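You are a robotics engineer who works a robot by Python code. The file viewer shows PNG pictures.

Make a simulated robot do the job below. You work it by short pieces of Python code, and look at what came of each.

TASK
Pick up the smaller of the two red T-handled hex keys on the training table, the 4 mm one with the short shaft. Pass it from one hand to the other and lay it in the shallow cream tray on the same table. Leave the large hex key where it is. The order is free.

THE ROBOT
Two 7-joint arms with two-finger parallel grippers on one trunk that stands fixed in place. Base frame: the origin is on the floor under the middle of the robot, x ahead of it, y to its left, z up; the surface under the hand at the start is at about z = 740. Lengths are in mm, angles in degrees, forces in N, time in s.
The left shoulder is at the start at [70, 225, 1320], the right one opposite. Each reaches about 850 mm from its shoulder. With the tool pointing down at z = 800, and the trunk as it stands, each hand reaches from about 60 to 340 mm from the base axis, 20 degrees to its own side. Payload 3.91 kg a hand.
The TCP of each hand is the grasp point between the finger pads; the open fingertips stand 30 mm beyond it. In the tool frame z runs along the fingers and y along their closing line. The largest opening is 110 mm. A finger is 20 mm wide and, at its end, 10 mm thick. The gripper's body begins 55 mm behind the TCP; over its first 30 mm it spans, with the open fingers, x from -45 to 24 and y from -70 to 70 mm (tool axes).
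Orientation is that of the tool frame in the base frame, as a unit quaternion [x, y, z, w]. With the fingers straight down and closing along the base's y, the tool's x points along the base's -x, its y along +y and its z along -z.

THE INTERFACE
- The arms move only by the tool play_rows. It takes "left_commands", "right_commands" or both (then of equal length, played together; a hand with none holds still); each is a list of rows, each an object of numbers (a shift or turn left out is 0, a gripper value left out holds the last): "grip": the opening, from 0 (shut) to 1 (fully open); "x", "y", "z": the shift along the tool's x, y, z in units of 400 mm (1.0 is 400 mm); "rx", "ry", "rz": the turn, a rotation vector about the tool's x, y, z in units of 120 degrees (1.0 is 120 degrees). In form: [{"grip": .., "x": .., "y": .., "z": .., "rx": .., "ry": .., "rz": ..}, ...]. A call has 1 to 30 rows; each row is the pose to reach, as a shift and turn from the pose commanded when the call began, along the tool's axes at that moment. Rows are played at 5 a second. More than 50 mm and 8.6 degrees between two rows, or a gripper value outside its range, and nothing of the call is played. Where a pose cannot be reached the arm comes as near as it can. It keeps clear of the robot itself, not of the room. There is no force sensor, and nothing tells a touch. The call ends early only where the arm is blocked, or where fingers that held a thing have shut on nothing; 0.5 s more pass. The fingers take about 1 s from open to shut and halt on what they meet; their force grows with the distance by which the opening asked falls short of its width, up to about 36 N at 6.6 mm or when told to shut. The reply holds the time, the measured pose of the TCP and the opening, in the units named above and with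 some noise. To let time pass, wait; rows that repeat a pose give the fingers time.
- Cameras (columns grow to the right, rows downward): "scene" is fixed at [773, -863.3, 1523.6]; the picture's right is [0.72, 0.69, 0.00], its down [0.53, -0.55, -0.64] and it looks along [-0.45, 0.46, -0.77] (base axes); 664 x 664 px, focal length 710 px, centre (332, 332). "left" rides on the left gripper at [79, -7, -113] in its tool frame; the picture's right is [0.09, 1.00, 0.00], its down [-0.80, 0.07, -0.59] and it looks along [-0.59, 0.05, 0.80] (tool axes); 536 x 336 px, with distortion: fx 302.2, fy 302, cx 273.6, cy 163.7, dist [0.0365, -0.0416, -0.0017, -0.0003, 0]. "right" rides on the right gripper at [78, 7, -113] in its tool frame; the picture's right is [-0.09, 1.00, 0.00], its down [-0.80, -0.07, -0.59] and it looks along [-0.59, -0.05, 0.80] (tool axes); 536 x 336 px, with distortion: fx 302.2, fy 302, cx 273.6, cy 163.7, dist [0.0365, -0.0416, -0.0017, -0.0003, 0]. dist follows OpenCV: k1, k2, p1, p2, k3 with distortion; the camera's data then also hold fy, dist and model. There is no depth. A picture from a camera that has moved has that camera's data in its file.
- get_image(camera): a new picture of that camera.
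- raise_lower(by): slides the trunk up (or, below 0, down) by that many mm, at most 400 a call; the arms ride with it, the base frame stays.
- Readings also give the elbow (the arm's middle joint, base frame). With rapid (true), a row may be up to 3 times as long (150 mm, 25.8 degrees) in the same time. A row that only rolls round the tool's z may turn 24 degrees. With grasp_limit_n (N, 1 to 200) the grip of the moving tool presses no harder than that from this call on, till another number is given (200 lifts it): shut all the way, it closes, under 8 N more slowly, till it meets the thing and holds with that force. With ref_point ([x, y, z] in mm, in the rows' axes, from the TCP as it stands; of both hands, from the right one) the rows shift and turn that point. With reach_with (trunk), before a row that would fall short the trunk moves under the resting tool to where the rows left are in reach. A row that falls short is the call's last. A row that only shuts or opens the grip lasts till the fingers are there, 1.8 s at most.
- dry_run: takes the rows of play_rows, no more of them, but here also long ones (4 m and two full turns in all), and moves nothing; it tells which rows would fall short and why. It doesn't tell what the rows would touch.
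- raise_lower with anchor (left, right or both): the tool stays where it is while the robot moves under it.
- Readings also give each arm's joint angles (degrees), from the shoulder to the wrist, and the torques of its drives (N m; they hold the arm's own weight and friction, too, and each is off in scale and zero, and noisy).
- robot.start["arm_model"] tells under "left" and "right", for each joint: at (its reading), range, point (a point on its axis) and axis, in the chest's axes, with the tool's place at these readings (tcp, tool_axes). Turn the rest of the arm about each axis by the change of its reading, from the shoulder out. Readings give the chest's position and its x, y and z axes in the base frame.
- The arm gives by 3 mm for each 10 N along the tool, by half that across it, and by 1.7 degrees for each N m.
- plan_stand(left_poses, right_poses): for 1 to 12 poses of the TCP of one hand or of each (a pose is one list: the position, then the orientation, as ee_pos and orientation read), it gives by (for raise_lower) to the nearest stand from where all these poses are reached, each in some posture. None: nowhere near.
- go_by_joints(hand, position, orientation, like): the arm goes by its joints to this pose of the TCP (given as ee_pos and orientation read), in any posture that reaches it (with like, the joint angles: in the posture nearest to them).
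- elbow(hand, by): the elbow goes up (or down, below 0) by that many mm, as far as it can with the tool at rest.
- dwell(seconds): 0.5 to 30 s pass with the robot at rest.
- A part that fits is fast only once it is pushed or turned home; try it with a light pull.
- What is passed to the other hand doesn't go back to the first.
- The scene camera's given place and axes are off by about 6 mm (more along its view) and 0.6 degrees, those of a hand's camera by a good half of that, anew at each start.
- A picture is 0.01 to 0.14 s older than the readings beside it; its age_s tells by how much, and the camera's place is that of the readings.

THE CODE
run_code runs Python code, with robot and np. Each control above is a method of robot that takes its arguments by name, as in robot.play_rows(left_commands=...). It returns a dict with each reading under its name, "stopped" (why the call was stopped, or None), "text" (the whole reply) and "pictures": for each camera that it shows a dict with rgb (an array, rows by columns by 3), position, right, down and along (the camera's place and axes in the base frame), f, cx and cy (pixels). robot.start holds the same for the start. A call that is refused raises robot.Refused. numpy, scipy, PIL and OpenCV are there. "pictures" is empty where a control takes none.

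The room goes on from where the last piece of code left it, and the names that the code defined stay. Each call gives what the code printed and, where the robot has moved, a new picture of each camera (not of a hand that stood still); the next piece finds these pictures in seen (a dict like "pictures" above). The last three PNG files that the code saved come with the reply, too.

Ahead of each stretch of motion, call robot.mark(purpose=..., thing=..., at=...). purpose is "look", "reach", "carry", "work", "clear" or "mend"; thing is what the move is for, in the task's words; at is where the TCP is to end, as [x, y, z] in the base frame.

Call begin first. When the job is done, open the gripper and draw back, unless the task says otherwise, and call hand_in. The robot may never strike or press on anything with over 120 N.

Request:
begin()

```text
The code runs in /workdir/runs/start0.
clock: 0.0
left_ee_pos: [371.2, -47.6, 965.7]
left_orientation: [0.001, 1.0, 0.001, -0.001]
left_opening: 110.1
left_joint angles: [7.0, -5.8, -42.2, 105.2, 1.1, -114.2, 41.5]
left_joint torques: [7.77, -7.36, -0.02, 8.54, 0.06, 0.08, -0.09]
left_elbow: [122.4, 185.4, 1030.9]
right_ee_pos: [363.0, -371.9, 991.1]
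right_orientation: [-0.001, 1.0, 0.001, 0.0]
right_opening: 110.2
right_joint angles: [-33.8, 113.7, 8.5, 120.4, -56.7, 3.7, 130.4]
right_joint torques: [9.58, 7.33, 7.13, -1.58, -0.14, 0.04, 0.12]
right_elbow: [156.4, -500.8, 1411.2]
trunk travel left (down, up): [-815.0, 125.0]
chest position: [4.1, -4.1, 1320.3]
chest axes: [[1.0, 0.0002, -0.0028], [-0.0002, 1.0, 0.0021], [0.0028, -0.0021, 1.0]]
at 0 s; pictures: scene, right, left
```

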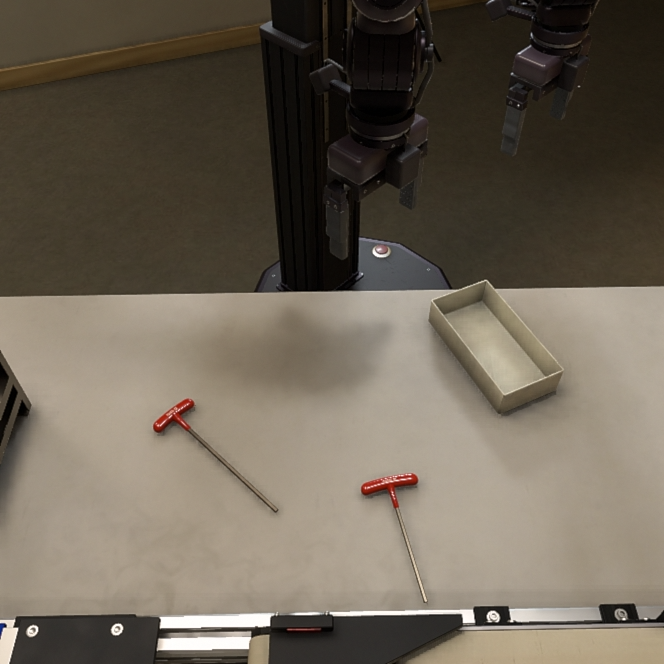

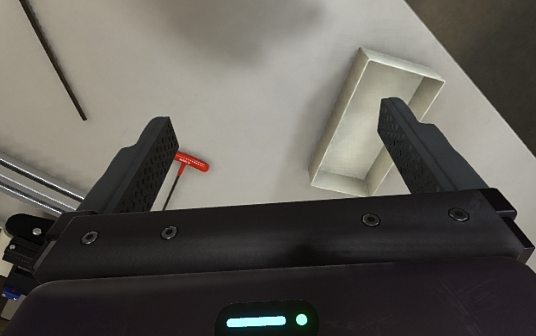

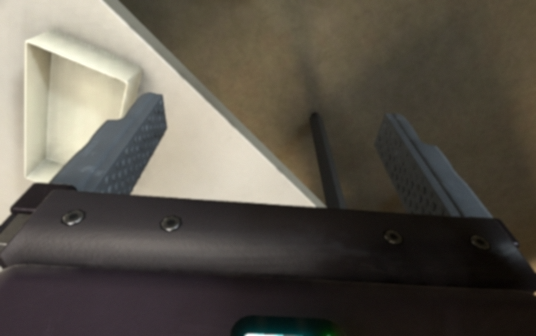

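```python
import cv2, json
from PIL import Image
S=robot.start
print(S.keys())
print(S['text'])
print(json.dumps(S['arm_model'],default=lambda o:np.array(o).tolist()))
for k,p in S['pictures'].items():
    print(k,{a:(b if a!='rgb' else b.shape) for a,b in p.items()})
def ray(p,u,v):
    if 'dist' in p and p['dist'] is not None:
        K=np.array([[p['f'],0,p['cx']],[0,p.get('fy',p['f']),p['cy']],[0,0,1.]])
        x,y=cv2.undistortPoints(np.array([[[u,v]]],float),K,np.array(p['dist'],float))[0,0]
    else:
        x=(u-p['cx'])/p['f'];y=(v-p['cy'])/p['f']
    d=np.array(p['along'])+x*np.array(p['right'])+y*np.array(p['down'])
    return np.array(p['position'],float),d/np.linalg.norm(d)
def onz(p,u,v,z):
    o,d=ray(p,u,v);return o+d*(z-o[2])/d[2]
def crop(p,x0,y0,x1,y1,s,name):
    im=Image.fromarray(p['rgb'][y0:y1,x0:x1]).resize(((x1-x0)*s,(y1-y0)*s),Image.BICUBIC);im.save(name)
sc=S['pictures']['scene']
crop(sc,340,455,460,615,6,'a.png')
crop(sc,140,380,300,530,6,'b.png')
crop(S['pictures']['right'],0,0,536,336,2,'c.png')
for n,(u,v) in dict(h1a=(156,429),h1b=(192,402),t1=(277,512),h2a=(362,490),h2b=(417,478),t2=(425,602)).items():
    print(n,onz(sc,u,v,745).round(1))
```

```text
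dict_keys(['stopped', 'text', 'clock', 'left_ee_pos', 'left_orientation', 'left_opening', 'left_joint angles', 'left_joint torques', 'left_elbow', 'right_ee_pos', 'right_orientation', 'right_opening', 'right_joint angles', 'right_joint torques', 'right_elbow', 'trunk travel left (down, up)', 'chest position', 'chest axes', 'pictures', 'arm_model'])
clock: 0.0
left_ee_pos: [371.2, -47.6, 965.7]
left_orientation: [0.001, 1.0, 0.001, -0.001]
left_opening: 110.1
left_joint angles: [7.0, -5.8, -42.2, 105.2, 1.1, -114.2, 41.5]
left_joint torques: [7.77, -7.36, -0.02, 8.54, 0.06, 0.08, -0.09]
left_elbow: [122.4, 185.4, 1030.9]
right_ee_pos: [363.0, -371.9, 991.1]
right_orientation: [-0.001, 1.0, 0.001, 0.0]
right_opening: 110.2
right_joint angles: [-33.8, 113.7, 8.5, 120.4, -56.7, 3.7, 130.4]
right_joint torques: [9.58, 7.33, 7.13, -1.58, -0.14, 0.04, 0.12]
right_elbow: [156.4, -500.8, 1411.2]
trunk travel left (down, up): [-815.0, 125.0]
chest position: [4.1, -4.1, 1320.3]
chest axes: [[1.0, 0.0002, -0.0028], [-0.0002, 1.0, 0.0021], [0.0028, -0.0021, 1.0]]
{"left": {"at": [7.04, -5.78, -42.17, 105.18, 1.11, -114.15, 41.49], "range": [[-66.0, 170.0], [-23.0, 147.0], [-147.0, 147.0], [2.0, 144.0], [-84.0, 84.0], [-115.0, 115.0], [-172.0, 172.0]], "point": [[66.3, 157.8, 0.1], [66.3, 227.8, -0.1], [77.5, 218.5, -88.9], [118.2, 183.6, -292.9], [315.0, 2.1, -193.1], [366.2, -43.1, -162.0], [366.4, -43.3, -217.0]], "axis": [[0.0, -1.0, 0.0021], [0.9921, 0.0003, 0.1255], [-0.1248, 0.1028, 0.9868], [-0.6754, -0.7374, -0.0087], [-0.3108, 0.274, 0.9101], [-0.6623, -0.7492, -0.0006], [-0.0047, 0.0033, 1.0]], "slides": [false, false, false, false, false, false, false], "tcp": [367.1, -43.7, -352.0], "tool_axes": [[-1.0, -0.0002, -0.0047], [-0.0002, 1.0, -0.0033], [0.0047, -0.0033, -1.0]]},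 "right": {"at": [-33.82, 113.72, 8.49, 120.35, -56.69, 3.73, 130.37], "range": [[-66.0, 170.0], [-23.0, 147.0], [-147.0, 147.0], [2.0, 144.0], [-84.0, 84.0], [-115.0, 115.0], [-172.0, 172.0]], "point": [[66.2, -152.2, 0.7], [66.2, -222.2, 0.8], [86.3, -304.6, 31.2], [151.1, -495.5, 93.2], [352.8, -364.6, -61.1], [356.3, -368.5, -135.9], [356.6, -368.7, -190.9]], "axis": [[0.0, -1.0, 0.0021], [-0.8324, 0.0012, 0.5542], [0.2229, -0.9148, 0.3367], [0.379, 0.3996, 0.8347], [0.6462, -0.7599, 0.0704], [0.7617, 0.6479, 0.0019], [0.0049, -0.0029, -1.0]], "slides": [false, false, false, false, false, false, false], "tcp": [357.3, -369.1, -325.9], "tool_axes": [[-1.0, -0.0003, -0.0049], [-0.0003, 1.0, -0.0029], [0.0049, -0.0029, -1.0]]}}
scene {'position': array([ 773. , -863.3, 1523.6]), 'right': array([0.7201, 0.6939, 0.    ]), 'down': array([ 0.5319, -0.552 , -0.6422]), 'along': array([-0.4456,  0.4624, -0.7666]), 'f': 710.2, 'cx': 332.0, 'cy': 332.0, 'age_s': 0.112, 'rgb': (664, 664, 3)}
right {'position': array([ 283.8, -366. , 1102. ]), 'right': array([0.0871, 0.9962, 0.0019]), 'down': array([ 0.8019, -0.0711,  0.5933]), 'along': array([ 0.5911, -0.0501, -0.805 ]), 'f': 302.2, 'cx': 273.6, 'cy': 163.7, 'fy': 302.0, 'dist': array([ 0.0365, -0.0416, -0.0017, -0.0003,  0.    ]), 'model': 'radial', 'age_s': 0.036, 'rgb': (336, 536, 3)}
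left {'position': array([ 294.9,  -54.1, 1077.9]), 'right': array([-8.97e-02,  9.96e-01, -3.00e-04]), 'down': array([0.8015, 0.0723, 0.5936]), 'along': array([ 0.5913,  0.053 , -0.8047]), 'f': 302.2, 'cx': 273.6, 'cy': 163.7, 'fy': 302.0, 'dist': array([ 0.0365, -0.0416, -0.0017, -0.0003,  0.    ]), 'model': 'radial', 'age_s': 0.039, 'rgb': (336, 536, 3)}
h1a [ 270.5 -667.3  745. ]
h1b [ 271.  -608.9  745. ]
t1 [ 465.9 -638.1  745. ]
h2a [ 518.9 -547.5  745. ]
h2b [ 556.3 -489.   745. ]
t2 [ 658.2 -598.8  745. ]
at 0 s; pictures: a.png, b.png, c.png
```

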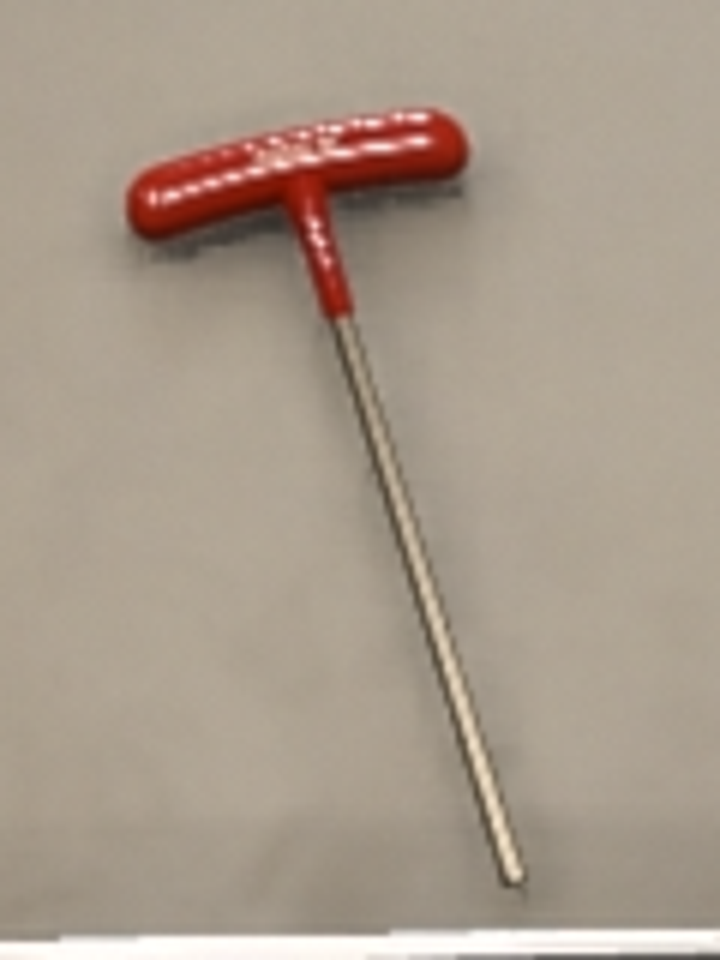

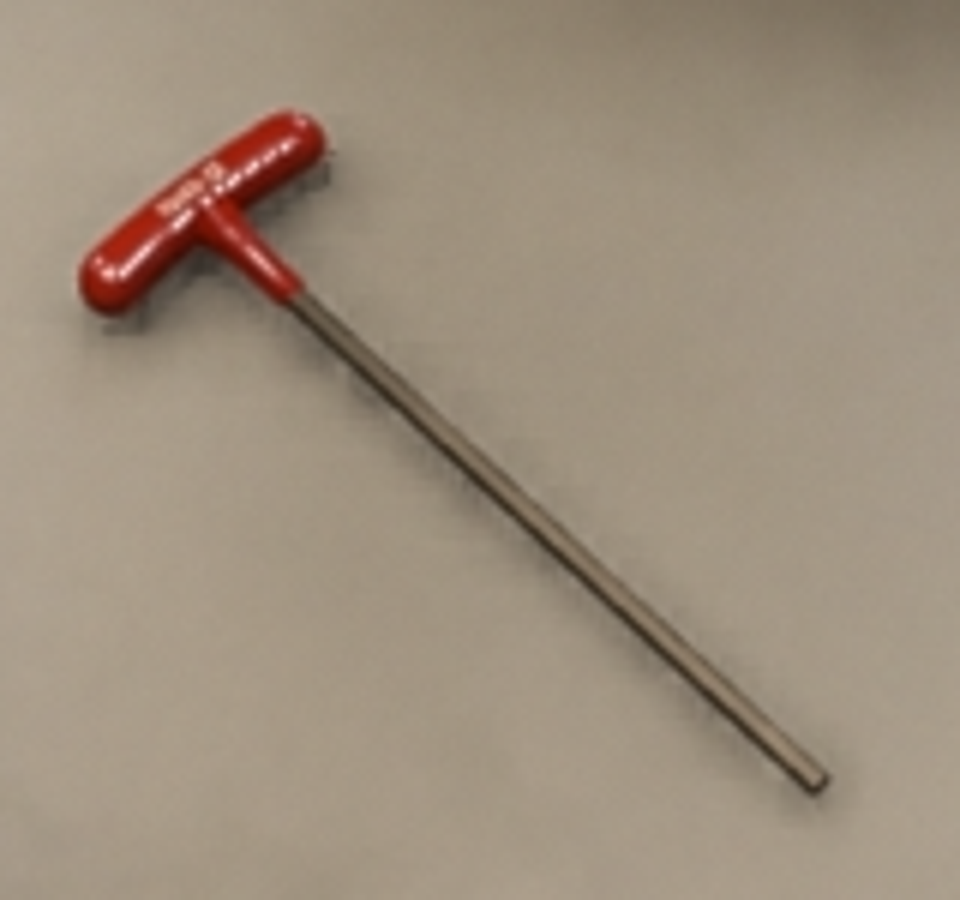

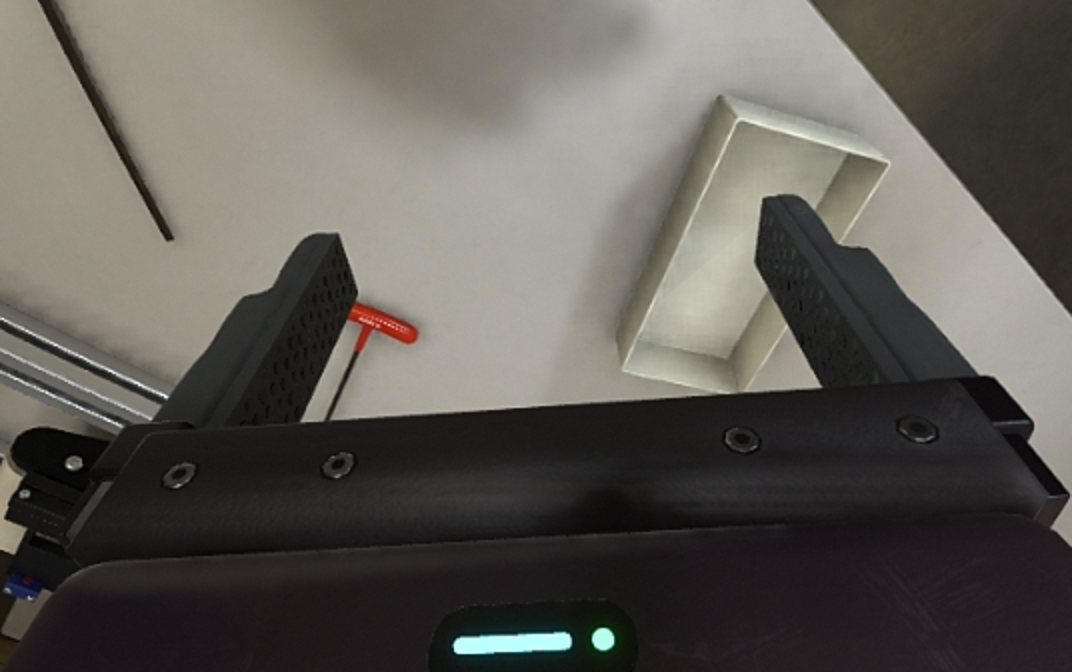

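```python
R0=S['pictures']['right'];L0=S['pictures']['left']
def tri(obs):
    A=np.zeros((3,3));b=np.zeros(3);rs=[]
    for p,u,v in obs:
        o,d=ray(p,u,v);M=np.eye(3)-np.outer(d,d);A+=M;b+=M@o;rs.append((o,M))
    x=np.linalg.solve(A,b)
    return x.round(1),[round(float(np.linalg.norm(M@(x-o))),1) for o,M in rs]
def proj(p,X):
    X=np.atleast_2d(np.array(X,float))-np.array(p['position'])
    c=np.stack([X@p['right'],X@p['down'],X@p['along']],1)
    K=np.array([[p['f'],0,p['cx']],[0,p.get('fy',p['f']),p['cy']],[0,0,1.]])
    return cv2.projectPoints(c,np.zeros(3),np.zeros(3),K,np.array(p.get('dist',np.zeros(5)),float))[0].reshape(-1,2)
crop(sc,415,265,575,425,6,'a.png')
crop(R0,295,35,455,205,6,'b.png')
crop(L0,10,15,170,195,6,'c.png')
print('big tip',tri([(sc,140+820/6-.5,380+783/6-.5),(R0,84.5,119)]))
print('small neck end',tri([(sc,340+339/6-.5,455+318/6-.5),(R0,178.7,175)]))
print('small handle end',tri([(sc,340+440/6-.5,455+143/6-.5),(R0,204,167)]))
for z in (740,745,750):
  for n,(u,v) in dict(hA=(127,208),hB=(468,140),hm=(298,158),neck=(339,318),tip=(514,882)).items():
    print(z,n,onz(sc,340+u/6-.5,455+v/6-.5,z).round(1))
for n,(u,v) in dict(hA=(84,300),hB=(320,122),hm=(198,203),neck=(293,296),tip=(820,783)).items():
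    print(n,onz(sc,140+u/6-.5,380+v/6-.5,746).round(1))
```

```text
big tip (array([ 457.8, -635.2,  734.7]), [1.8, 1.8])
small neck end (array([ 560.6, -534.5,  738.1]), [1.3, 1.3])
small handle end (array([ 549.7, -491.7,  738.2]), [2.4, 2.4])
740 hA [ 515.3 -545.8  740. ]
740 hB [ 555.2 -486.   740. ]
740 hm [ 532.9 -513.3  740. ]
740 neck [ 561.9 -534.3  740. ]
740 tip [ 657.2 -596.5  740. ]
745 hA [ 517.  -547.8  745. ]
745 hB [ 556.6 -488.4  745. ]
745 hm [ 534.4 -515.5  745. ]
745 neck [ 563.3 -536.4  745. ]
745 tip [ 657.9 -598.2  745. ]
750 hA [ 518.6 -549.8  750. ]
750 hB [ 558.  -490.8  750. ]
750 hm [ 535.9 -517.7  750. ]
750 neck [ 564.6 -538.5  750. ]
750 tip [ 658.7 -599.9  750. ]
hA [ 269.4 -670.2  746. ]
hB [ 269.7 -606.2  746. ]
hm [ 267.3 -638.1  746. ]
neck [ 300.8 -638.7  746. ]
tip [ 463.7 -637.4  746. ]
at 0 s; pictures: a.png, b.png, c.png
```

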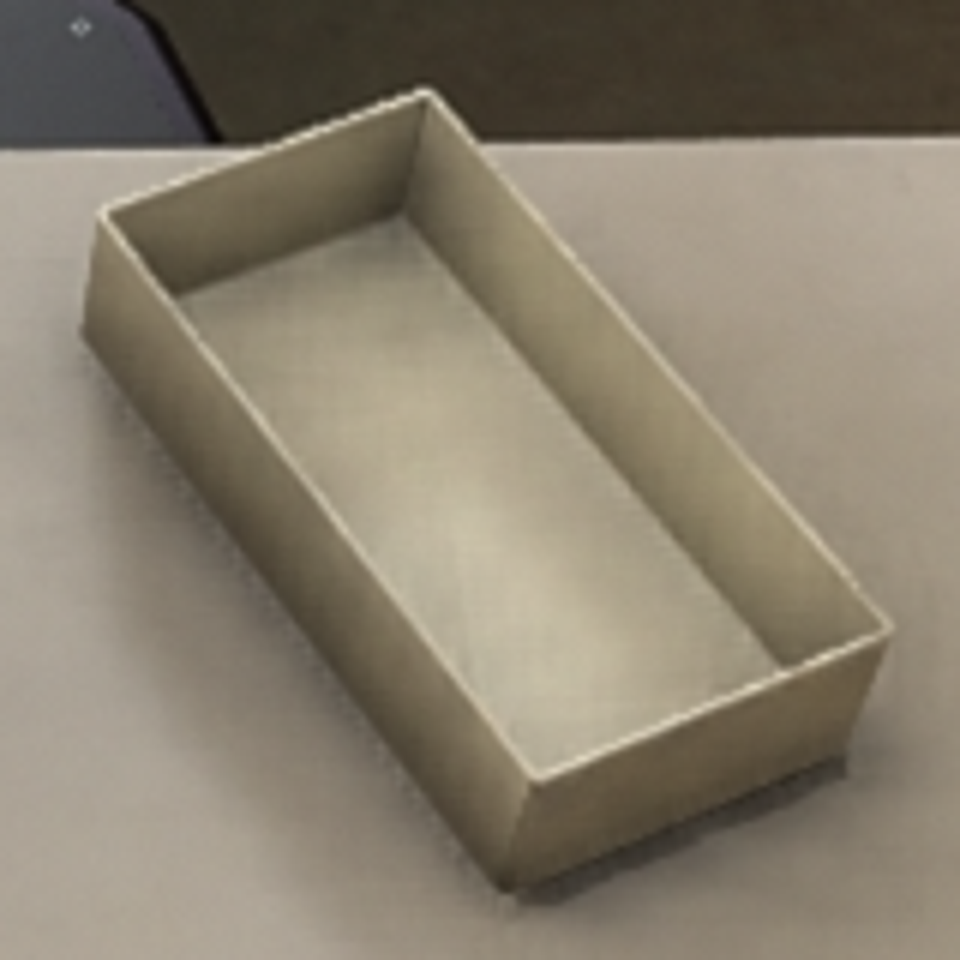

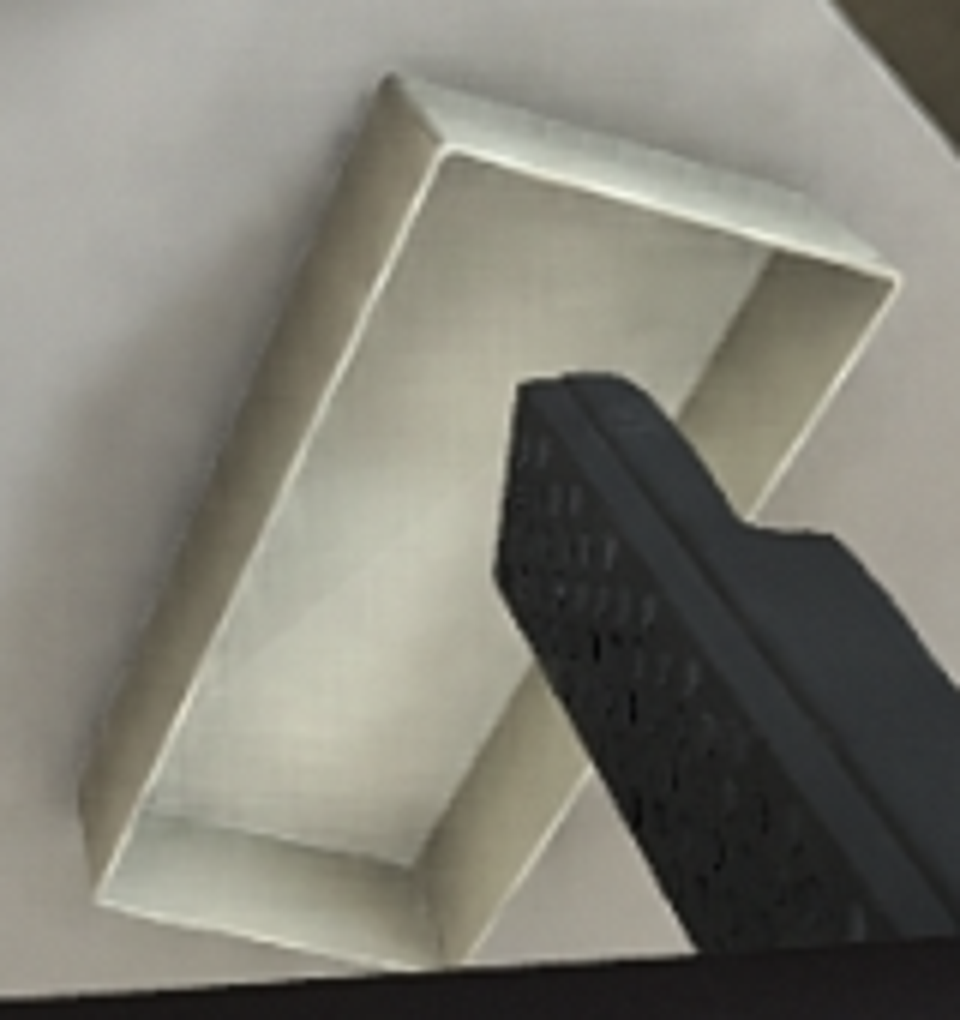

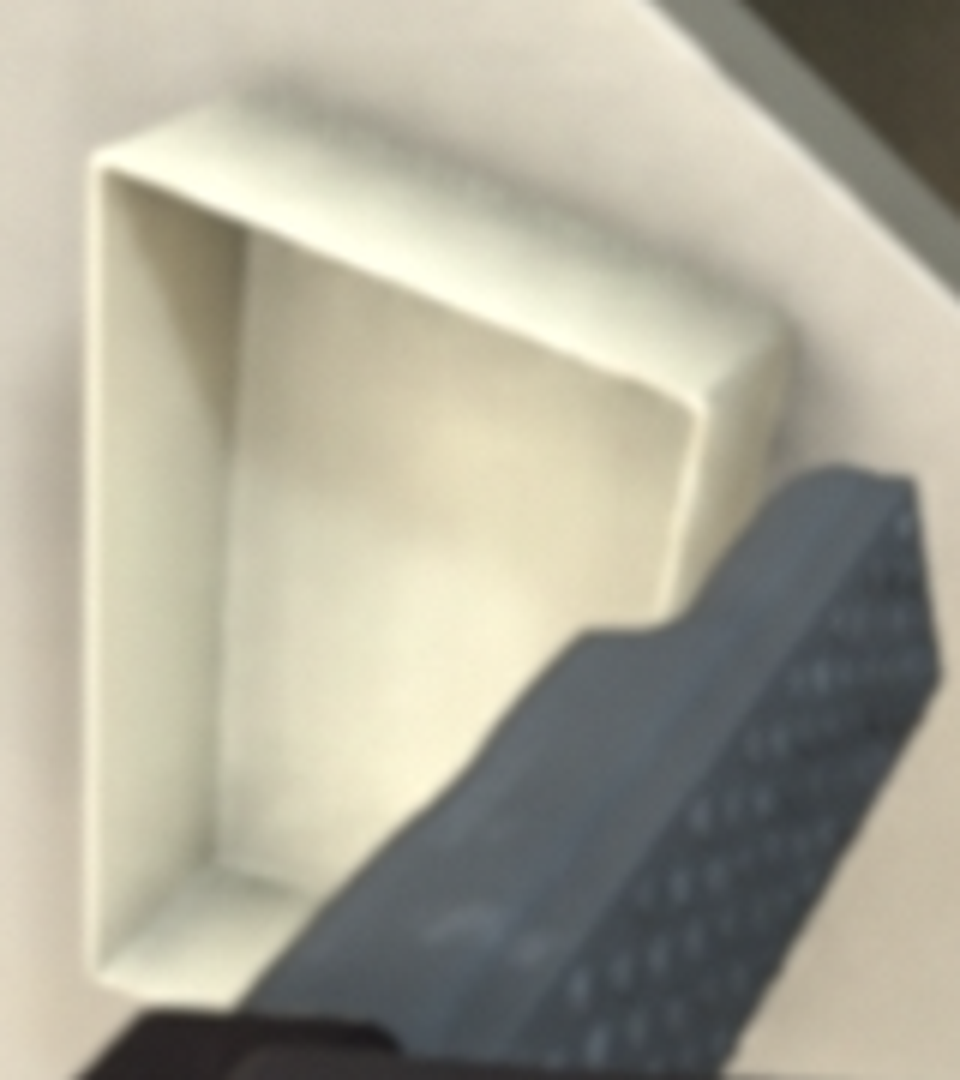

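```python
fs=lambda u,v:(sc,415+u/6-.5,265+v/6-.5)
fr=lambda u,v:(R0,295+u/6-.5,35+v/6-.5)
fl=lambda u,v:(L0,10+u/6-.5,15+v/6-.5)
C=dict(nearR=[fs(102,213),fr(446,150),fl(96,160)],nearL=[fs(427,93),fr(898,274),fl(700,406)],farR=[fs(535,779),fr(100,901),fl(96,972)],farL=[fs(890,627),fr(450,977)],
 nearRb=[fs(83,333),fr(390,74),fl(240,95)])
for k,o in C.items():
    print(k,tri(o), 'hands only',tri(o[1:]) if len(o)>2 else '')
print(tri([fr(150,812),fl(215,868)]))
for z in (735,740): print(z,onz(*fs(510,892),z),onz(*fs(845,755),z),onz(*fs(83,333),z),onz(*fr(390,74),z),onz(*fl(240,95),z),onz(*fl(790,320),z))
crop(sc,290,0,620,280,3,'a.png')
```

```text
nearR (array([ 395.6, -275.6,  780.1]), [5.9, 2.1, 5.0]) hands only (array([ 391.4, -276.1,  785.1]), [0.6, 0.6])
nearL (array([ 427.7, -189.8,  778.3]), [5.6, 2.9, 4.1]) hands only (array([ 423.4, -191.5,  782.3]), [0.5, 0.5])
farR (array([ 564.9, -339. ,  779.1]), [5.1, 3.1, 5.2]) hands only (array([ 556.6, -337.5,  785.9]), [0.4, 0.4])
farL (array([ 600.3, -249.2,  774.2]), [2.7, 2.7]) hands only 
nearRb (array([ 395.4, -276.5,  738.2]), [6.6, 3.4, 5.3]) hands only (array([ 390.5, -276.7,  745.3]), [0.3, 0.3])
(array([ 547.2, -323.5,  763.3]), [1.4, 1.4])
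735 [ 571.1774965  -334.77609439  735.        ] [ 604.11969679 -251.87179678  735.        ] [ 400.57459173 -272.85425364  735.        ] [ 393.28386853 -274.13064844  735.        ] [ 393.70027794 -283.63306896  735.        ] [ 425.79558169 -193.34584583  735.        ]
740 [ 572.45712181 -338.12712093  740.        ] [ 605.19045702 -255.74846558  740.        ] [ 402.93589916 -276.59788632  740.        ] [ 391.79226269 -275.38227448  740.        ] [ 392.25962064 -280.28613007  740.        ] [ 423.88692637 -191.31543105  740.        ]
at 0 s; pictures: a.png
```

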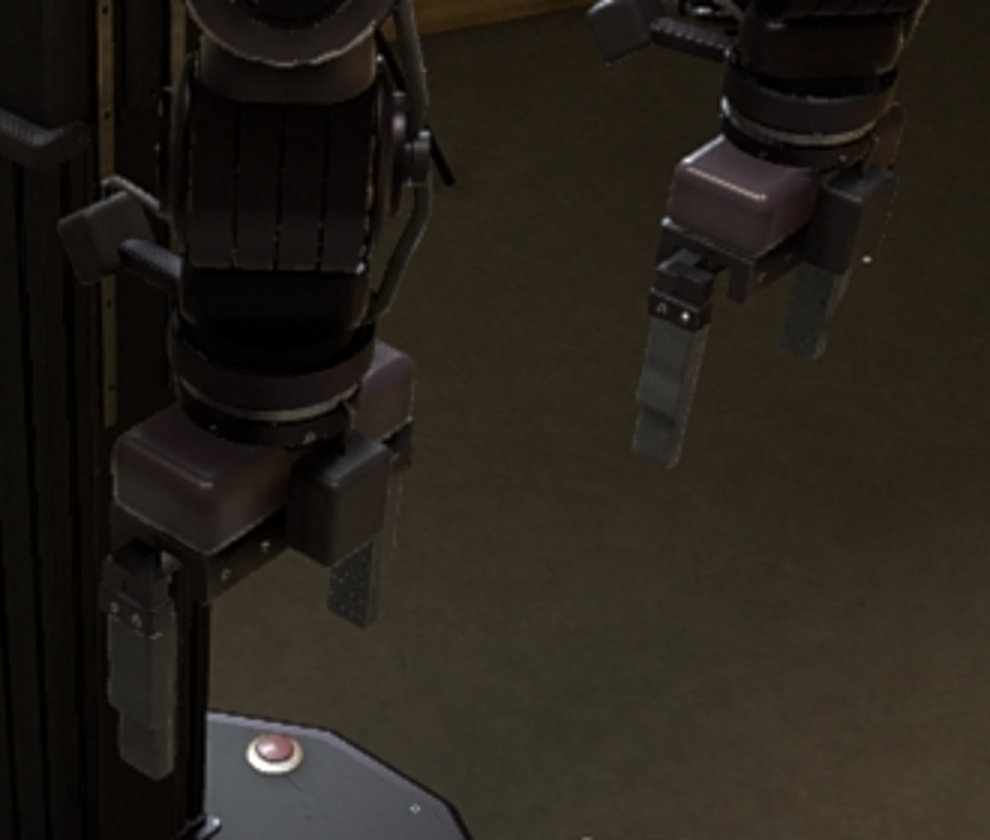

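```python
from scipy.spatial.transform import Rotation as Ro, Slerp
from scipy.optimize import least_squares
print('rod',tri([(L0,315,115),(sc,440,61)]),onz(L0,315,115,20),onz(L0,333,205,20),onz(sc,440,61,20))
print('edge',onz(sc,0,296,740),onz(sc,663,286,740),onz(sc,0,617,740),onz(sc,663,603,740))
def ori(xaz,lean=0):
    # tool x has azimuth xaz; the wrist leans toward that azimuth by lean
    a=np.radians(xaz);l=np.radians(lean);h=np.array([np.cos(a),np.sin(a),0]);up=np.array([0,0,1.])
    z=-(np.cos(l)*up+np.sin(l)*h);x=np.cos(l)*h-np.sin(l)*up
    return Ro.from_matrix(np.stack([x,np.cross(z,x),z],1))
def hd(a): return np.array([np.cos(np.radians(a)),np.sin(np.radians(a)),0])
P=lambda p,r:[float(v) for v in list(p)+list(r.as_quat())]
pickR=P([548,-526,771],ori(146))
for az,hp in ((120,np.array([440,-320,880.])),(110,np.array([430,-270,880.])),(100,np.array([420,-200,880.]))):
    hR=P(hp,ori(az));hL=P(hp+hd(az)*102,ori(az,25));plL=P([445,-248,775],ori(160,25))
    print(az,robot.plan_stand(left_poses=[hL,plL],right_poses=[pickR,hR])['text'])
print(robot.plan_stand(right_poses=[pickR])['text'])
print(robot.plan_stand(left_poses=[plL])['text'])
```

```text
rod (array([ 278.7,  -81. , 1039.3]), [44.6, 44.6]) [823.84136846 154.55568823  20.        ] [1293.72910894  323.66530654   20.        ] [-781.08262002 1381.24120918   20.        ]
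edge [ -90.81571805 -686.09316661  740.        ] [616.88905224  24.65547781 740.        ] [ 337.8833225  -927.17397227  740.        ] [ 845.01827109 -417.78844831  740.        ]
120 by: None
110 by: None
100 by: None
by: -300.0
by: None
at 0 s; pictures: scene
```

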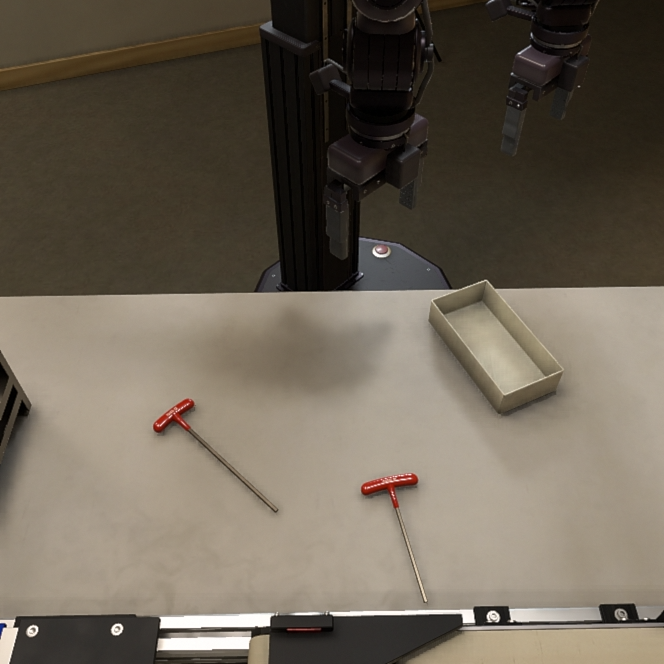

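```python
AM=S['arm_model'];CH0=np.array(S['chest position']);CA=np.array(S['chest axes']).T
def fk(h,q,dz=0,pts=False):
    m=AM[h];Rm=np.eye(3);t=np.zeros(3);J=[]
    for a,p,ax,qq in zip(m['at'],m['point'],m['axis'],q):
        p=np.array(p);ax=np.array(ax)/np.linalg.norm(ax);J.append(Rm@p+t)
        th=np.radians(qq-a);K=np.array([[0,-ax[2],ax[1]],[ax[2],0,-ax[0]],[-ax[1],ax[0],0]]);r=np.eye(3)+np.sin(th)*K+(1-np.cos(th))*K@K
        t=t+Rm@(p-r@p);Rm=Rm@r
    c=CH0+[0,0,dz]
    pos=c+CA@(Rm@np.array(m['tcp'])+t);Rt=CA@Rm@np.array(m['tool_axes']).T
    if pts: return pos,Rt,[c+CA@j for j in J]
    return pos,Rt
def ik(h,p,r,dz,q0,w=0.002):
    rg=np.array(AM[h]['range']);Rt=r.as_matrix();q0=np.clip(q0,rg[:,0]+1.1,rg[:,1]-1.1)
    def f(q):
        a,b=fk(h,q,dz);return np.r_[a-p,200*Ro.from_matrix(b@Rt.T).as_rotvec(),w*(q-q0)]
    s=least_squares(f,q0,bounds=(rg[:,0]+1,rg[:,1]-1),max_nfev=60)
    return s.x,np.linalg.norm(s.fun[:6])
qL0=np.array(S['left_joint angles']);qR0=np.array(S['right_joint angles'])
print(fk('left',qL0)[0],fk('right',qR0)[0])
for dz in (-150,-200,-250,-300,-350,-400):
    for lean in (0,15,25,35,45):
        q,e=ik('left',np.array([445,-248,775.]),ori(160,lean),dz,qL0)
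        print(dz,lean,q.round(0),round(e,1),fk('left',q,dz,True)[2][3].round(0))
    for az,le in ((146,0),(146,10),(146,20),(-34,0),(-34,-10),(-34,-20)):
        q,e=ik('right',np.array([548,-526,771.]),ori(az,le),dz,qR0 if az>0 else qR0-[0,0,0,0,0,0,150])
        print('   R',az,le,q.round(0),round(e,1),fk('right',q,dz,True)[2][3].round(0))
```

```text
[369.73458276 -47.15974144 967.18089599] [ 360.49919413 -372.1926168   992.69543498]
-150 0 [ 27. -22. -48.  64. -24. -86.  56.] 52.9 [204.  98. 933.]
-150 15 [ 32. -22. -54.  60. -28. -80.  66.] 13.1 [225.  96. 947.]
-150 25 [ 32. -19. -63.  64. -11. -77.  57.] 0.0 [224. 108. 939.]
-150 35 [ 34. -14. -75.  70.  -1. -72.  60.] 0.0 [237. 134. 937.]
-150 45 [ 36. -11. -86.  71.  18. -67.  53.] 0.0 [242. 146. 936.]
   R 146 0 [-65. 143.  -3.  72. -12.  32. 171.] 38.3 [ 294. -409. 1253.]
   R 146 10 [-65. 142.  -2.  75. -12.  21. 170.] 22.8 [ 292. -413. 1252.]
   R 146 20 [-65. 140.  -1.  79. -12.   9. 170.] 11.7 [ 289. -417. 1250.]
   R -34 0 [-65. 143.  -3.  72. -12.  32.  -9.] 38.3 [ 294. -409. 1253.]
   R -34 -10 [-65. 142.  -2.  75. -12.  21. -10.] 22.8 [ 292. -413. 1252.]
   R -34 -20 [-65. 140.  -1.  79. -12.   9. -10.] 11.7 [ 289. -417. 1250.]
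-200 0 [ 25. -22. -52.  73.   1. -95.  35.] 59.1 [195.  97. 878.]
-200 15 [ 29. -22. -54.  70. -13. -88.  51.] 19.4 [212.  96. 888.]
-200 25 [ 30. -21. -61.  71.   2. -85.  43.] 0.0 [217. 101. 888.]
-200 35 [ 33. -15. -71.  76.   6. -79.  49.] 0.0 [232. 129. 885.]
-200 45 [ 40. -10. -83.  79.   9. -74.  59.] 0.0 [260. 153. 898.]
   R 146 0 [-65. 145.  -4.  66. -14.  42. 171.] 9.5 [ 302. -398. 1206.]
   R 146 10 [-65. 134.  16.  70. -35.  24. 154.] 0.0 [ 270. -439. 1192.]
   R 146 20 [-63. 125.  23.  78. -37.   6. 150.] 0.0 [ 238. -467. 1185.]
   R -34 0 [-65. 146.  -5.  66. -11.  42.  -7.] 9.4 [ 303. -395. 1207.]
   R -34 -10 [-63. 139.   5.  71. -25.  27. -18.] 0.0 [ 282. -422. 1207.]
   R -34 -20 [-61. 129.  16.  79. -32.   8. -26.] 0.0 [ 248. -456. 1198.]
-250 0 [  29.  -22.  -57.   78.   21. -103.   19.] 64.9 [211.  96. 837.]
-250 15 [ 29. -22. -56.  77.   3. -95.  37.] 27.5 [213.  96. 839.]
-250 25 [ 32. -22. -58.  75.  -5. -91.  47.] 1.7 [224.  96. 846.]
-250 35 [ 35. -16. -68.  80.   4. -85.  48.] 0.0 [238. 123. 843.]
-250 45 [ 40. -11. -79.  84.  12. -80.  52.] 0.0 [262. 148. 851.]
   R 146 0 [-64. 139.  15.  61. -44.  43. 148.] 0.0 [ 284. -421. 1154.]
   R 146 10 [-59. 130.  22.  72. -47.  23. 147.] 0.0 [ 249. -453. 1156.]
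   R 146 20 [-54. 124.  21.  82. -44.   7. 148.] 0.0 [ 221. -471. 1158.]
   R -34 0 [-61. 142.   5.  63. -32.  46. -23.] 0.0 [ 289. -409. 1167.]
   R -34 -10 [-56. 134.  12.  73. -38.  27. -26.] 0.0 [ 257. -438. 1174.]
   R -34 -20 [-50. 131.   9.  83. -34.  12. -24.] 0.0 [ 236. -451. 1182.]
-300 0 [  39.  -22.  -62.   79.   46. -114.    1.] 69.2 [247.  95. 814.]
-300 15 [  33.  -22.  -60.   82.   18. -101.   25.] 36.4 [227.  95. 799.]
-300 25 [ 34. -22. -60.  81.   8. -96.  36.] 11.6 [231.  95. 801.]
-300 35 [ 37. -18. -64.  84.   1. -91.  47.] 0.0 [244. 112. 802.]
-300 45 [ 42. -12. -75.  88.   7. -86.  53.] 0.0 [268. 140. 810.]
   R 146 0 [-58. 138.  15.  61. -52.  44. 143.] 0.0 [ 274. -421. 1126.]
   R 146 10 [-51. 130.  21.  73. -53.  25. 144.] 0.0 [ 237. -452. 1129.]
   R 146 20 [-47. 122.  22.  83. -51.   9. 145.] 0.0 [ 204. -476. 1122.]
   R -34 0 [-54. 143.   4.  65. -38.  49. -26.] 0.0 [ 277. -407. 1143.]
   R -34 -10 [-49. 133.  13.  74. -46.  29. -31.] 0.0 [ 241. -441. 1143.]
   R -34 -20 [-43. 128.  12.  84. -44.  13. -29.] 0.0 [ 213. -460. 1145.]
-350 0 [  40.  -22.  -61.   83.   42. -114.    5.] 77.7 [254.  95. 770.]
-350 15 [  41.  -22.  -64.   84.   38. -109.   11.] 45.3 [257.  95. 773.]
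-350 25 [  39.  -22.  -62.   85.   21. -102.   26.] 22.6 [248.  95. 765.]
-350 35 [ 39. -22. -60.  85.  -1. -97.  46.] 0.0 [250.  96. 766.]
-350 45 [ 44. -15. -69.  90.   3. -91.  52.] 0.0 [272. 127. 770.]
   R 146 0 [-52. 140.  13.  61. -58.  48. 140.] 0.0 [ 267. -414. 1098.]
   R 146 10 [-45. 131.  19.  73. -58.  29. 142.] 0.0 [ 228. -447. 1101.]
   R 146 20 [-39. 125.  19.  83. -55.  13. 145.] 0.0 [ 195. -469. 1096.]
   R -34 0 [-50. 143.   6.  63. -49.  51. -34.] 0.0 [ 267. -406. 1110.]
   R -34 -10 [-43. 134.  13.  74. -52.  32. -34.] 0.0 [ 230. -438. 1113.]
   R -34 -20 [-37. 127.  14.  84. -51.  15. -32.] 0.0 [ 198. -462. 1108.]
-400 0 [  43.  -22.  -59.   87.   40. -114.    7.] 92.2 [263.  95. 729.]
-400 15 [  48.  -22.  -64.   86.   46. -114.    6.] 54.3 [279.  95. 746.]
-400 25 [  47.  -22.  -65.   87.   39. -109.   14.] 34.0 [276.  95. 743.]
-400 35 [  45.  -22.  -64.   88.   22. -102.   28.] 11.3 [269.  95. 736.]
-400 45 [ 46. -19. -64.  91.  -0. -96.  51.] 0.0 [275. 109. 733.]
   R 146 0 [-48. 144.   9.  59. -60.  54. 137.] 0.0 [ 264. -400. 1071.]
   R 146 10 [-40. 134.  18.  71. -63.  33. 139.] 0.0 [ 222. -438. 1071.]
   R 146 20 [-33. 127.  19.  82. -60.  17. 143.] 0.0 [ 187. -463. 1065.]
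   R -34 0 [-46. 146.   3.  62. -52.  57. -37.] 0.0 [ 263. -393. 1080.]
   R -34 -10 [-39. 136.  13.  72. -59.  35. -38.] 0.0 [ 223. -431. 1080.]
   R -34 -20 [-33. 127.  18.  82. -60.  18. -36.] 0.0 [ 187. -461. 1067.]
at 0 s; pictures: none, as the robot has not moved
```

```python
def ori2(xaz,lean,side):
    return Ro.from_rotvec(np.radians(side)*hd(xaz))*ori(xaz,lean)
print(ori2(160,25,15).as_matrix()[:,2])
for pos in ([445,-248,775],[460,-253,775]):
  for lean in (15,25,30,35,40,45):
    print(pos,lean,[(s,robot.plan_stand(left_poses=[P(pos,ori2(160,lean,s))])['text']) for s in (0,10,20,30)])
for le in (0,5,10,15,20):
    print(le,robot.plan_stand(right_poses=[P(np.array([550,-526,742])-30*ori(146,le).as_matrix()[:,2],ori(146,le))])['text'])
```

```text
[ 0.31690369 -0.36496739 -0.8754261 ]
[445, -248, 775] 15 [(0, 'by: None'), (10, 'by: None'), (20, 'by: -300.0'), (30, 'by: -300.0')]
[445, -248, 775] 25 [(0, 'by: None'), (10, 'by: -300.0'), (20, 'by: -400.0'), (30, 'by: -200.0')]
[445, -248, 775] 30 [(0, 'by: None'), (10, 'by: -400.0'), (20, 'by: -200.0'), (30, 'by: -200.0')]
[445, -248, 775] 35 [(0, 'by: None'), (10, 'by: -400.0'), (20, 'by: -200.0'), (30, 'by: -200.0')]
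[445, -248, 775] 40 [(0, 'by: -200.0'), (10, 'by: -200.0'), (20, 'by: -200.0'), (30, 'by: -200.0')]
[445, -248, 775] 45 [(0, 'by: -300.0'), (10, 'by: -200.0'), (20, 'by: -200.0'), (30, 'by: -200.0')]
[460, -253, 775] 15 [(0, 'by: None'), (10, 'by: None'), (20, 'by: -300.0'), (30, 'by: -400.0')]
[460, -253, 775] 25 [(0, 'by: None'), (10, 'by: -300.0'), (20, 'by: -400.0'), (30, 'by: -300.0')]
[460, -253, 775] 30 [(0, 'by: None'), (10, 'by: -400.0'), (20, 'by: -400.0'), (30, 'by: -200.0')]
[460, -253, 775] 35 [(0, 'by: None'), (10, 'by: -400.0'), (20, 'by: -200.0'), (30, 'by: -200.0')]
[460, -253, 775] 40 [(0, 'by: -200.0'), (10, 'by: -500.0'), (20, 'by: -200.0'), (30, 'by: -200.0')]
[460, -253, 775] 45 [(0, 'by: -300.0'), (10, 'by: -300.0'), (20, 'by: -200.0'), (30, 'by: -200.0')]
0 by: -300.0
5 by: -300.0
10 by: -300.0
15 by: -300.0
20 by: -200.0
at 0 s; pictures: scene
```

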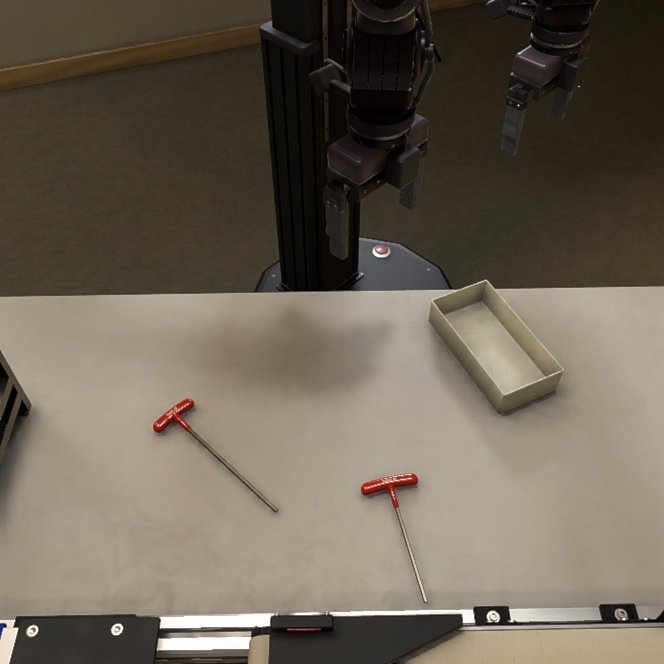

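```python
last=S
def pose(h,r=None):
    r=r or last
    return np.array(r[h+'_ee_pos'],float),Ro.from_quat(r[h+'_orientation'])
def torows(base,poses,grips=None):
    p0,r0=base;rows=[]
    for i,(p,r) in enumerate(poses):
        d=r0.inv().apply(np.array(p,float)-p0)/400;w=np.degrees((r0.inv()*r).as_rotvec())/120
        row=dict(zip(('x','y','z','rx','ry','rz'),map(float,np.r_[d,w])))
        if grips is not None and grips[i] is not None: row['grip']=float(grips[i])
        rows.append(row)
    return rows
U=np.array([0,0,1.])
for dz in (220,250,280):
  for le in (0,8):
    o=U*dz;r=ori(146,le);pk=np.array([550,-526,742])-30*r.as_matrix()[:,2]
    print('R',dz,le,robot.dry_run(right_commands=torows(pose('right'),[(pk+o+50*U,r),(pk+o,r),(pk+o+60*U,r),(np.array([500,-420,880])+o,ori(-130,le/2)),(np.array([450,-310,880])+o,ori(-55,0))]))['text'])
  for le,sd in ((35,0),(35,10),(40,0),(40,8)):
    print('L',dz,le,sd,robot.dry_run(left_commands=torows(pose('left'),[(np.array([350,-170,920])+o,ori2(125,le,sd)),(np.array([392,-227,875])+o,ori2(125,le,sd)),(np.array([443,-247,840])+o,ori2(160,le,sd)),(np.array([443,-247,773])+o,ori2(160,le,sd))]))['text'])
```

```text
R 220 0 every row is in reach
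R 220 8 every row is in reach
L 220 35 0 left hand would fall short: row 1, 2, 3, 4 (row 1: the arm would meet the robot's body; short by 133.0 mm and 40.0 degrees; the last pose is in reach with the trunk moved by 50.0 mm; with reach_with the robot looks for a place from which the rows are in reach)
L 220 35 10 left hand would fall short: row 1, 2, 3, 4 (row 1: the arm would meet the robot's body; short by 155.0 mm and 45.0 degrees; another posture of the arm reaches the last pose; with reach_with the robot looks for a place from which the rows are in reach)
L 220 40 0 left hand would fall short: row 1, 2, 3, 4 (row 1: the arm would meet the robot's body; short by 116.0 mm and 37.0 degrees; another posture of the arm reaches the last pose; with reach_with the robot looks for a place from which the rows are in reach)
L 220 40 8 left hand would fall short: row 1, 2, 3, 4 (row 1: the arm would meet the robot's body; short by 131.0 mm and 40.0 degrees; another posture of the arm reaches the last pose; with reach_with the robot looks for a place from which the rows are in reach)
R 250 0 every row is in reach
R 250 8 every row is in reach
L 250 35 0 left hand would fall short: row 1, 2, 3, 4 (row 1: the arm would meet the robot's body; short by 159.0 mm and 43.0 degrees; the last pose is in reach with the trunk moved by 100.0 mm; with reach_with the robot looks for a place from which the rows are in reach)
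L 250 35 10 left hand would fall short: row 1, 2, 3, 4 (row 1: the arm would meet the robot's body; short by 177.0 mm and 46.0 degrees; another posture of the arm reaches the last pose; with reach_with the robot looks for a place from which the rows are in reach)
L 250 40 0 left hand would fall short: row 1, 2, 3, 4 (row 1: the arm would meet the robot's body; short by 143.0 mm and 41.0 degrees; another posture of the arm reaches the last pose; with reach_with the robot looks for a place from which the rows are in reach)
L 250 40 8 left hand would fall short: row 1, 2, 3, 4 (row 1: the arm would meet the robot's body; short by 163.0 mm and 45.0 degrees; another posture of the arm reaches the last pose; with reach_with the robot looks for a place from which the rows are in reach)
R 280 0 every row is in reach
R 280 8 every row is in reach
L 280 35 0 left hand would fall short: row 1, 2, 3, 4 (row 1: the arm would meet the robot's body; short by 186.0 mm and 45.0 degrees; the last pose is in reach with the trunk moved by 100.0 mm; with reach_with the robot looks for a place from which the rows are in reach)
L 280 35 10 left hand would fall short: row 1, 2, 3, 4 (row 1: the arm would meet the robot's body; short by 199.0 mm and 47.0 degrees; another posture of the arm reaches the last pose; with reach_with the robot looks for a place from which the rows are in reach)
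L 280 40 0 left hand would fall short: row 1, 2, 3, 4 (row 1: the arm would meet the robot's body; short by 173.0 mm and 44.0 degrees; the last pose is in reach with the trunk moved by 50.0 mm; with reach_with the robot looks for a place from which the rows are in reach)
L 280 40 8 left hand would fall short: row 1, 2, 3, 4 (row 1: the arm would meet the robot's body; short by 188.0 mm and 46.0 degrees; another posture of the arm reaches the last pose; with reach_with the robot looks for a place from which the rows are in reach)
at 0 s; pictures: scene
```

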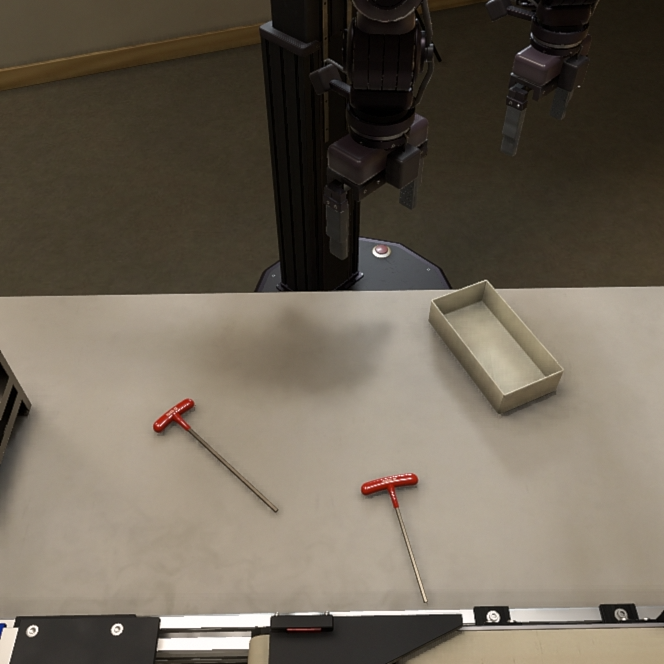

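```python
def dr(h,poses):
    t=robot.dry_run(**{h+'_commands':torows(pose(h),poses)})['text']
    return t.replace('; with reach_with the robot looks for a place from which the rows are in reach','').replace('hand would fall short','')
A=lambda *a:np.array(a,float)
for dz in (120,170,220):
  o=U*dz
  for le,sd in ((35,0),(35,10),(40,0),(40,8),(30,15)):
    print('L',dz,le,sd,dr('left',[(A(420,-130,900)+o,ori2(130,le,sd)),(A(460,-210,870)+o,ori2(130,le,sd)),(A(443,-247,840)+o,ori2(160,le,sd)),(A(443,-247,773)+o,ori2(160,le,sd))]))
for dz in (150,170,200):
  for le in (0,8,15):
    o=U*dz;r=ori(146,le);pk=np.array([550,-526,742])-30*r.as_matrix()[:,2]
    print('R',dz,le,dr('right',[(pk+o+50*U,r),(pk+o,r)]))
```

```text
L 120 35 0 left : row 1, 2, 3, 4 (row 1: the arm would meet the robot's body; short by 9.0 mm and 5.0 degrees; the last pose is in reach with the trunk moved by -50.0 mm)
L 120 35 10 left : row 1, 2, 3, 4 (row 1: the arm would meet the robot's body; short by 60.0 mm and 32.0 degrees; another posture of the arm reaches the last pose)
L 120 40 0 left : row 2 (row 2: the arm would meet the robot's body; short by 35.0 mm and 0.0 degrees; another posture of the arm reaches the last pose)
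L 120 40 8 left : row 1, 2, 3 (row 1: the arm would meet the robot's body; short by 41.0 mm and 23.0 degrees; another posture of the arm reaches the last pose)
L 120 30 15 left : row 1, 2, 3, 4 (row 1: the arm would meet the robot's body; short by 84.0 mm and 43.0 degrees; another posture of the arm reaches the last pose)
L 170 35 0 left : row 1, 2, 3, 4 (row 1: the arm would meet the robot's body; short by 69.0 mm and 30.0 degrees; another posture of the arm reaches the last pose)
L 170 35 10 left : row 1, 2, 3, 4 (row 1: the arm would meet the robot's body; short by 98.0 mm and 40.0 degrees; another posture of the arm reaches the last pose)
L 170 40 0 left : row 1, 2, 3 (row 1: the arm would meet the robot's body; short by 27.0 mm and 12.0 degrees; another posture of the arm reaches the last pose)
L 170 40 8 left : row 1, 2, 3 (row 1: the arm would meet the robot's body; short by 70.0 mm and 31.0 degrees; another posture of the arm reaches the last pose)
L 170 30 15 left : row 1, 2, 3, 4 (row 1: the arm would meet the robot's body; short by 115.0 mm and 45.0 degrees; another posture of the arm reaches the last pose)
L 220 35 0 left : row 1, 2, 3, 4 (row 1: the arm would meet the robot's body; short by 123.0 mm and 41.0 degrees; the last pose is in reach with the trunk moved by 50.0 mm)
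L 220 35 10 left : row 1, 2, 3, 4 (row 1: the arm would meet the robot's body; short by 138.0 mm and 45.0 degrees; another posture of the arm reaches the last pose)
L 220 40 0 left : row 1, 2, 3, 4 (row 1: the arm would meet the robot's body; short by 98.0 mm and 34.0 degrees; another posture of the arm reaches the last pose)
L 220 40 8 left : row 1, 2, 3, 4 (row 1: the arm would meet the robot's body; short by 119.0 mm and 40.0 degrees; another posture of the arm reaches the last pose)
L 220 30 15 left : row 1, 2, 3, 4 (row 1: the arm would meet the robot's body; short by 146.0 mm and 45.0 degrees; another posture of the arm reaches the last pose)
R 150 0 right : row 1, 2 (row 1: joint 1, 2, 7 at its end (1 is at the shoulder); short by 9.0 mm and 1.0 degrees; another posture of the arm reaches the last pose)
R 150 8 right : row 2 (row 2: joint 1, 2, 7 at its end (1 is at the shoulder); short by 29.0 mm and 0.0 degrees; another posture of the arm reaches the last pose)
R 150 15 right : row 2 (row 2: joint 1, 7 at its end (1 is at the shoulder); short by 11.0 mm and 0.0 degrees; another posture of the arm reaches the last pose)
R 170 0 right : row 2 (row 2: joint 1, 2, 7 at its end (1 is at the shoulder); short by 41.0 mm and 0.0 degrees; another posture of the arm reaches the last pose)
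R 170 8 right : row 2 (row 2: joint 1, 2, 7 at its end (1 is at the shoulder); short by 9.0 mm and 0.0 degrees; another posture of the arm reaches the last pose)
R 170 15 every row is in reach
R 200 0 right : row 2 (row 2: joint 1, 2, 7 at its end (1 is at the shoulder); short by 11.0 mm and 0.0 degrees; another posture of the arm reaches the last pose)
R 200 8 every row is in reach
R 200 15 every row is in reach
at 0 s; pictures: scene
```

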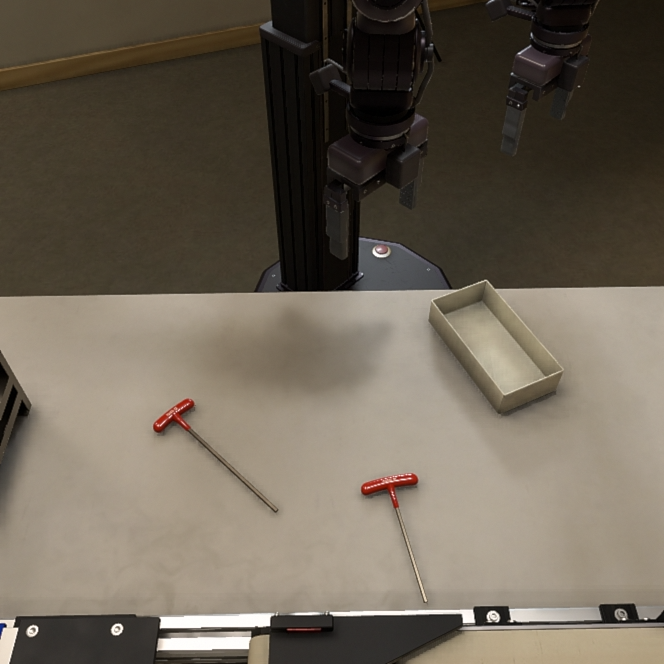

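```python
for dz in (170,200,230):
  o=U*dz
  for az in (160,145):
   for le,sd in ((35,0),(35,8),(40,0),(45,0)):
    print('L',dz,az,le,sd,dr('left',[(A(400,-130,830)+o,ori2(170,le,sd)),(A(440,-220,850)+o,ori2(az,le,sd)),(A(443,-247,830)+o,ori2(160,le,sd)),(A(443,-247,773)+o,ori2(160,le,sd))]))
```

```text
L 170 160 35 0 left : row 3, 4 (row 3: the arm would meet the robot's body; short by 36.0 mm and 0.0 degrees; another posture of the arm reaches the last pose)
L 170 160 35 8 left : row 2 (row 2: the arm would meet the robot's body; short by 7.0 mm and 1.0 degrees; another posture of the arm reaches the last pose)
L 170 160 40 0 every row is in reach
L 170 160 45 0 every row is in reach
L 170 145 35 0 left : row 2, 3 (row 2: the arm would meet the robot's body; short by 11.0 mm and 3.0 degrees; another posture of the arm reaches the last pose)
L 170 145 35 8 left : row 2 (row 2: the arm would meet the robot's body; short by 27.0 mm and 7.0 degrees; another posture of the arm reaches the last pose)
L 170 145 40 0 every row is in reach
L 170 145 45 0 every row is in reach
L 200 160 35 0 left : row 2, 3, 4 (row 2: the arm would meet the robot's body; short by 13.0 mm and 1.0 degrees; the last pose is in reach with the trunk moved by 50.0 mm)
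L 200 160 35 8 left : row 2, 3, 4 (row 2: the arm would meet the robot's body; short by 18.0 mm and 2.0 degrees; another posture of the arm reaches the last pose)
L 200 160 40 0 left : row 3 (row 3: the arm would meet the robot's body; short by 4.0 mm and 0.0 degrees; another posture of the arm reaches the last pose)
L 200 160 45 0 every row is in reach
L 200 145 35 0 left : row 2, 3, 4 (row 2: the arm would meet the robot's body; short by 24.0 mm and 6.0 degrees; the last pose is in reach with the trunk moved by 50.0 mm)
L 200 145 35 8 left : row 2, 3, 4 (row 2: the arm would meet the robot's body; short by 39.0 mm and 9.0 degrees; another posture of the arm reaches the last pose)
L 200 145 40 0 left : row 3 (row 3: the arm would meet the robot's body; short by 3.0 mm and 1.0 degrees; another posture of the arm reaches the last pose)
L 200 145 45 0 every row is in reach
L 230 160 35 0 left : row 2, 3, 4 (row 2: the arm would meet the robot's body; short by 25.0 mm and 2.0 degrees; the last pose is in reach with the trunk moved by 50.0 mm)
L 230 160 35 8 left : row 2, 3, 4 (row 2: the arm would meet the robot's body; short by 32.0 mm and 3.0 degrees; another posture of the arm reaches the last pose)
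L 230 160 40 0 left : row 3, 4 (row 3: the arm would meet the robot's body; short by 22.0 mm and 0.0 degrees; another posture of the arm reaches the last pose)
L 230 160 45 0 every row is in reach
L 230 145 35 0 left : row 2, 3, 4 (row 2: the arm would meet the robot's body; short by 38.0 mm and 9.0 degrees; the last pose is in reach with the trunk moved by 50.0 mm)
L 230 145 35 8 left : row 2, 3, 4 (row 2: the arm would meet the robot's body; short by 51.0 mm and 12.0 degrees; another posture of the arm reaches the last pose)
L 230 145 40 0 left : row 2, 3, 4 (row 2: the arm would meet the robot's body; short by 10.0 mm and 2.0 degrees; another posture of the arm reaches the last pose)
L 230 145 45 0 every row is in reach
at 0 s; pictures: scene
```

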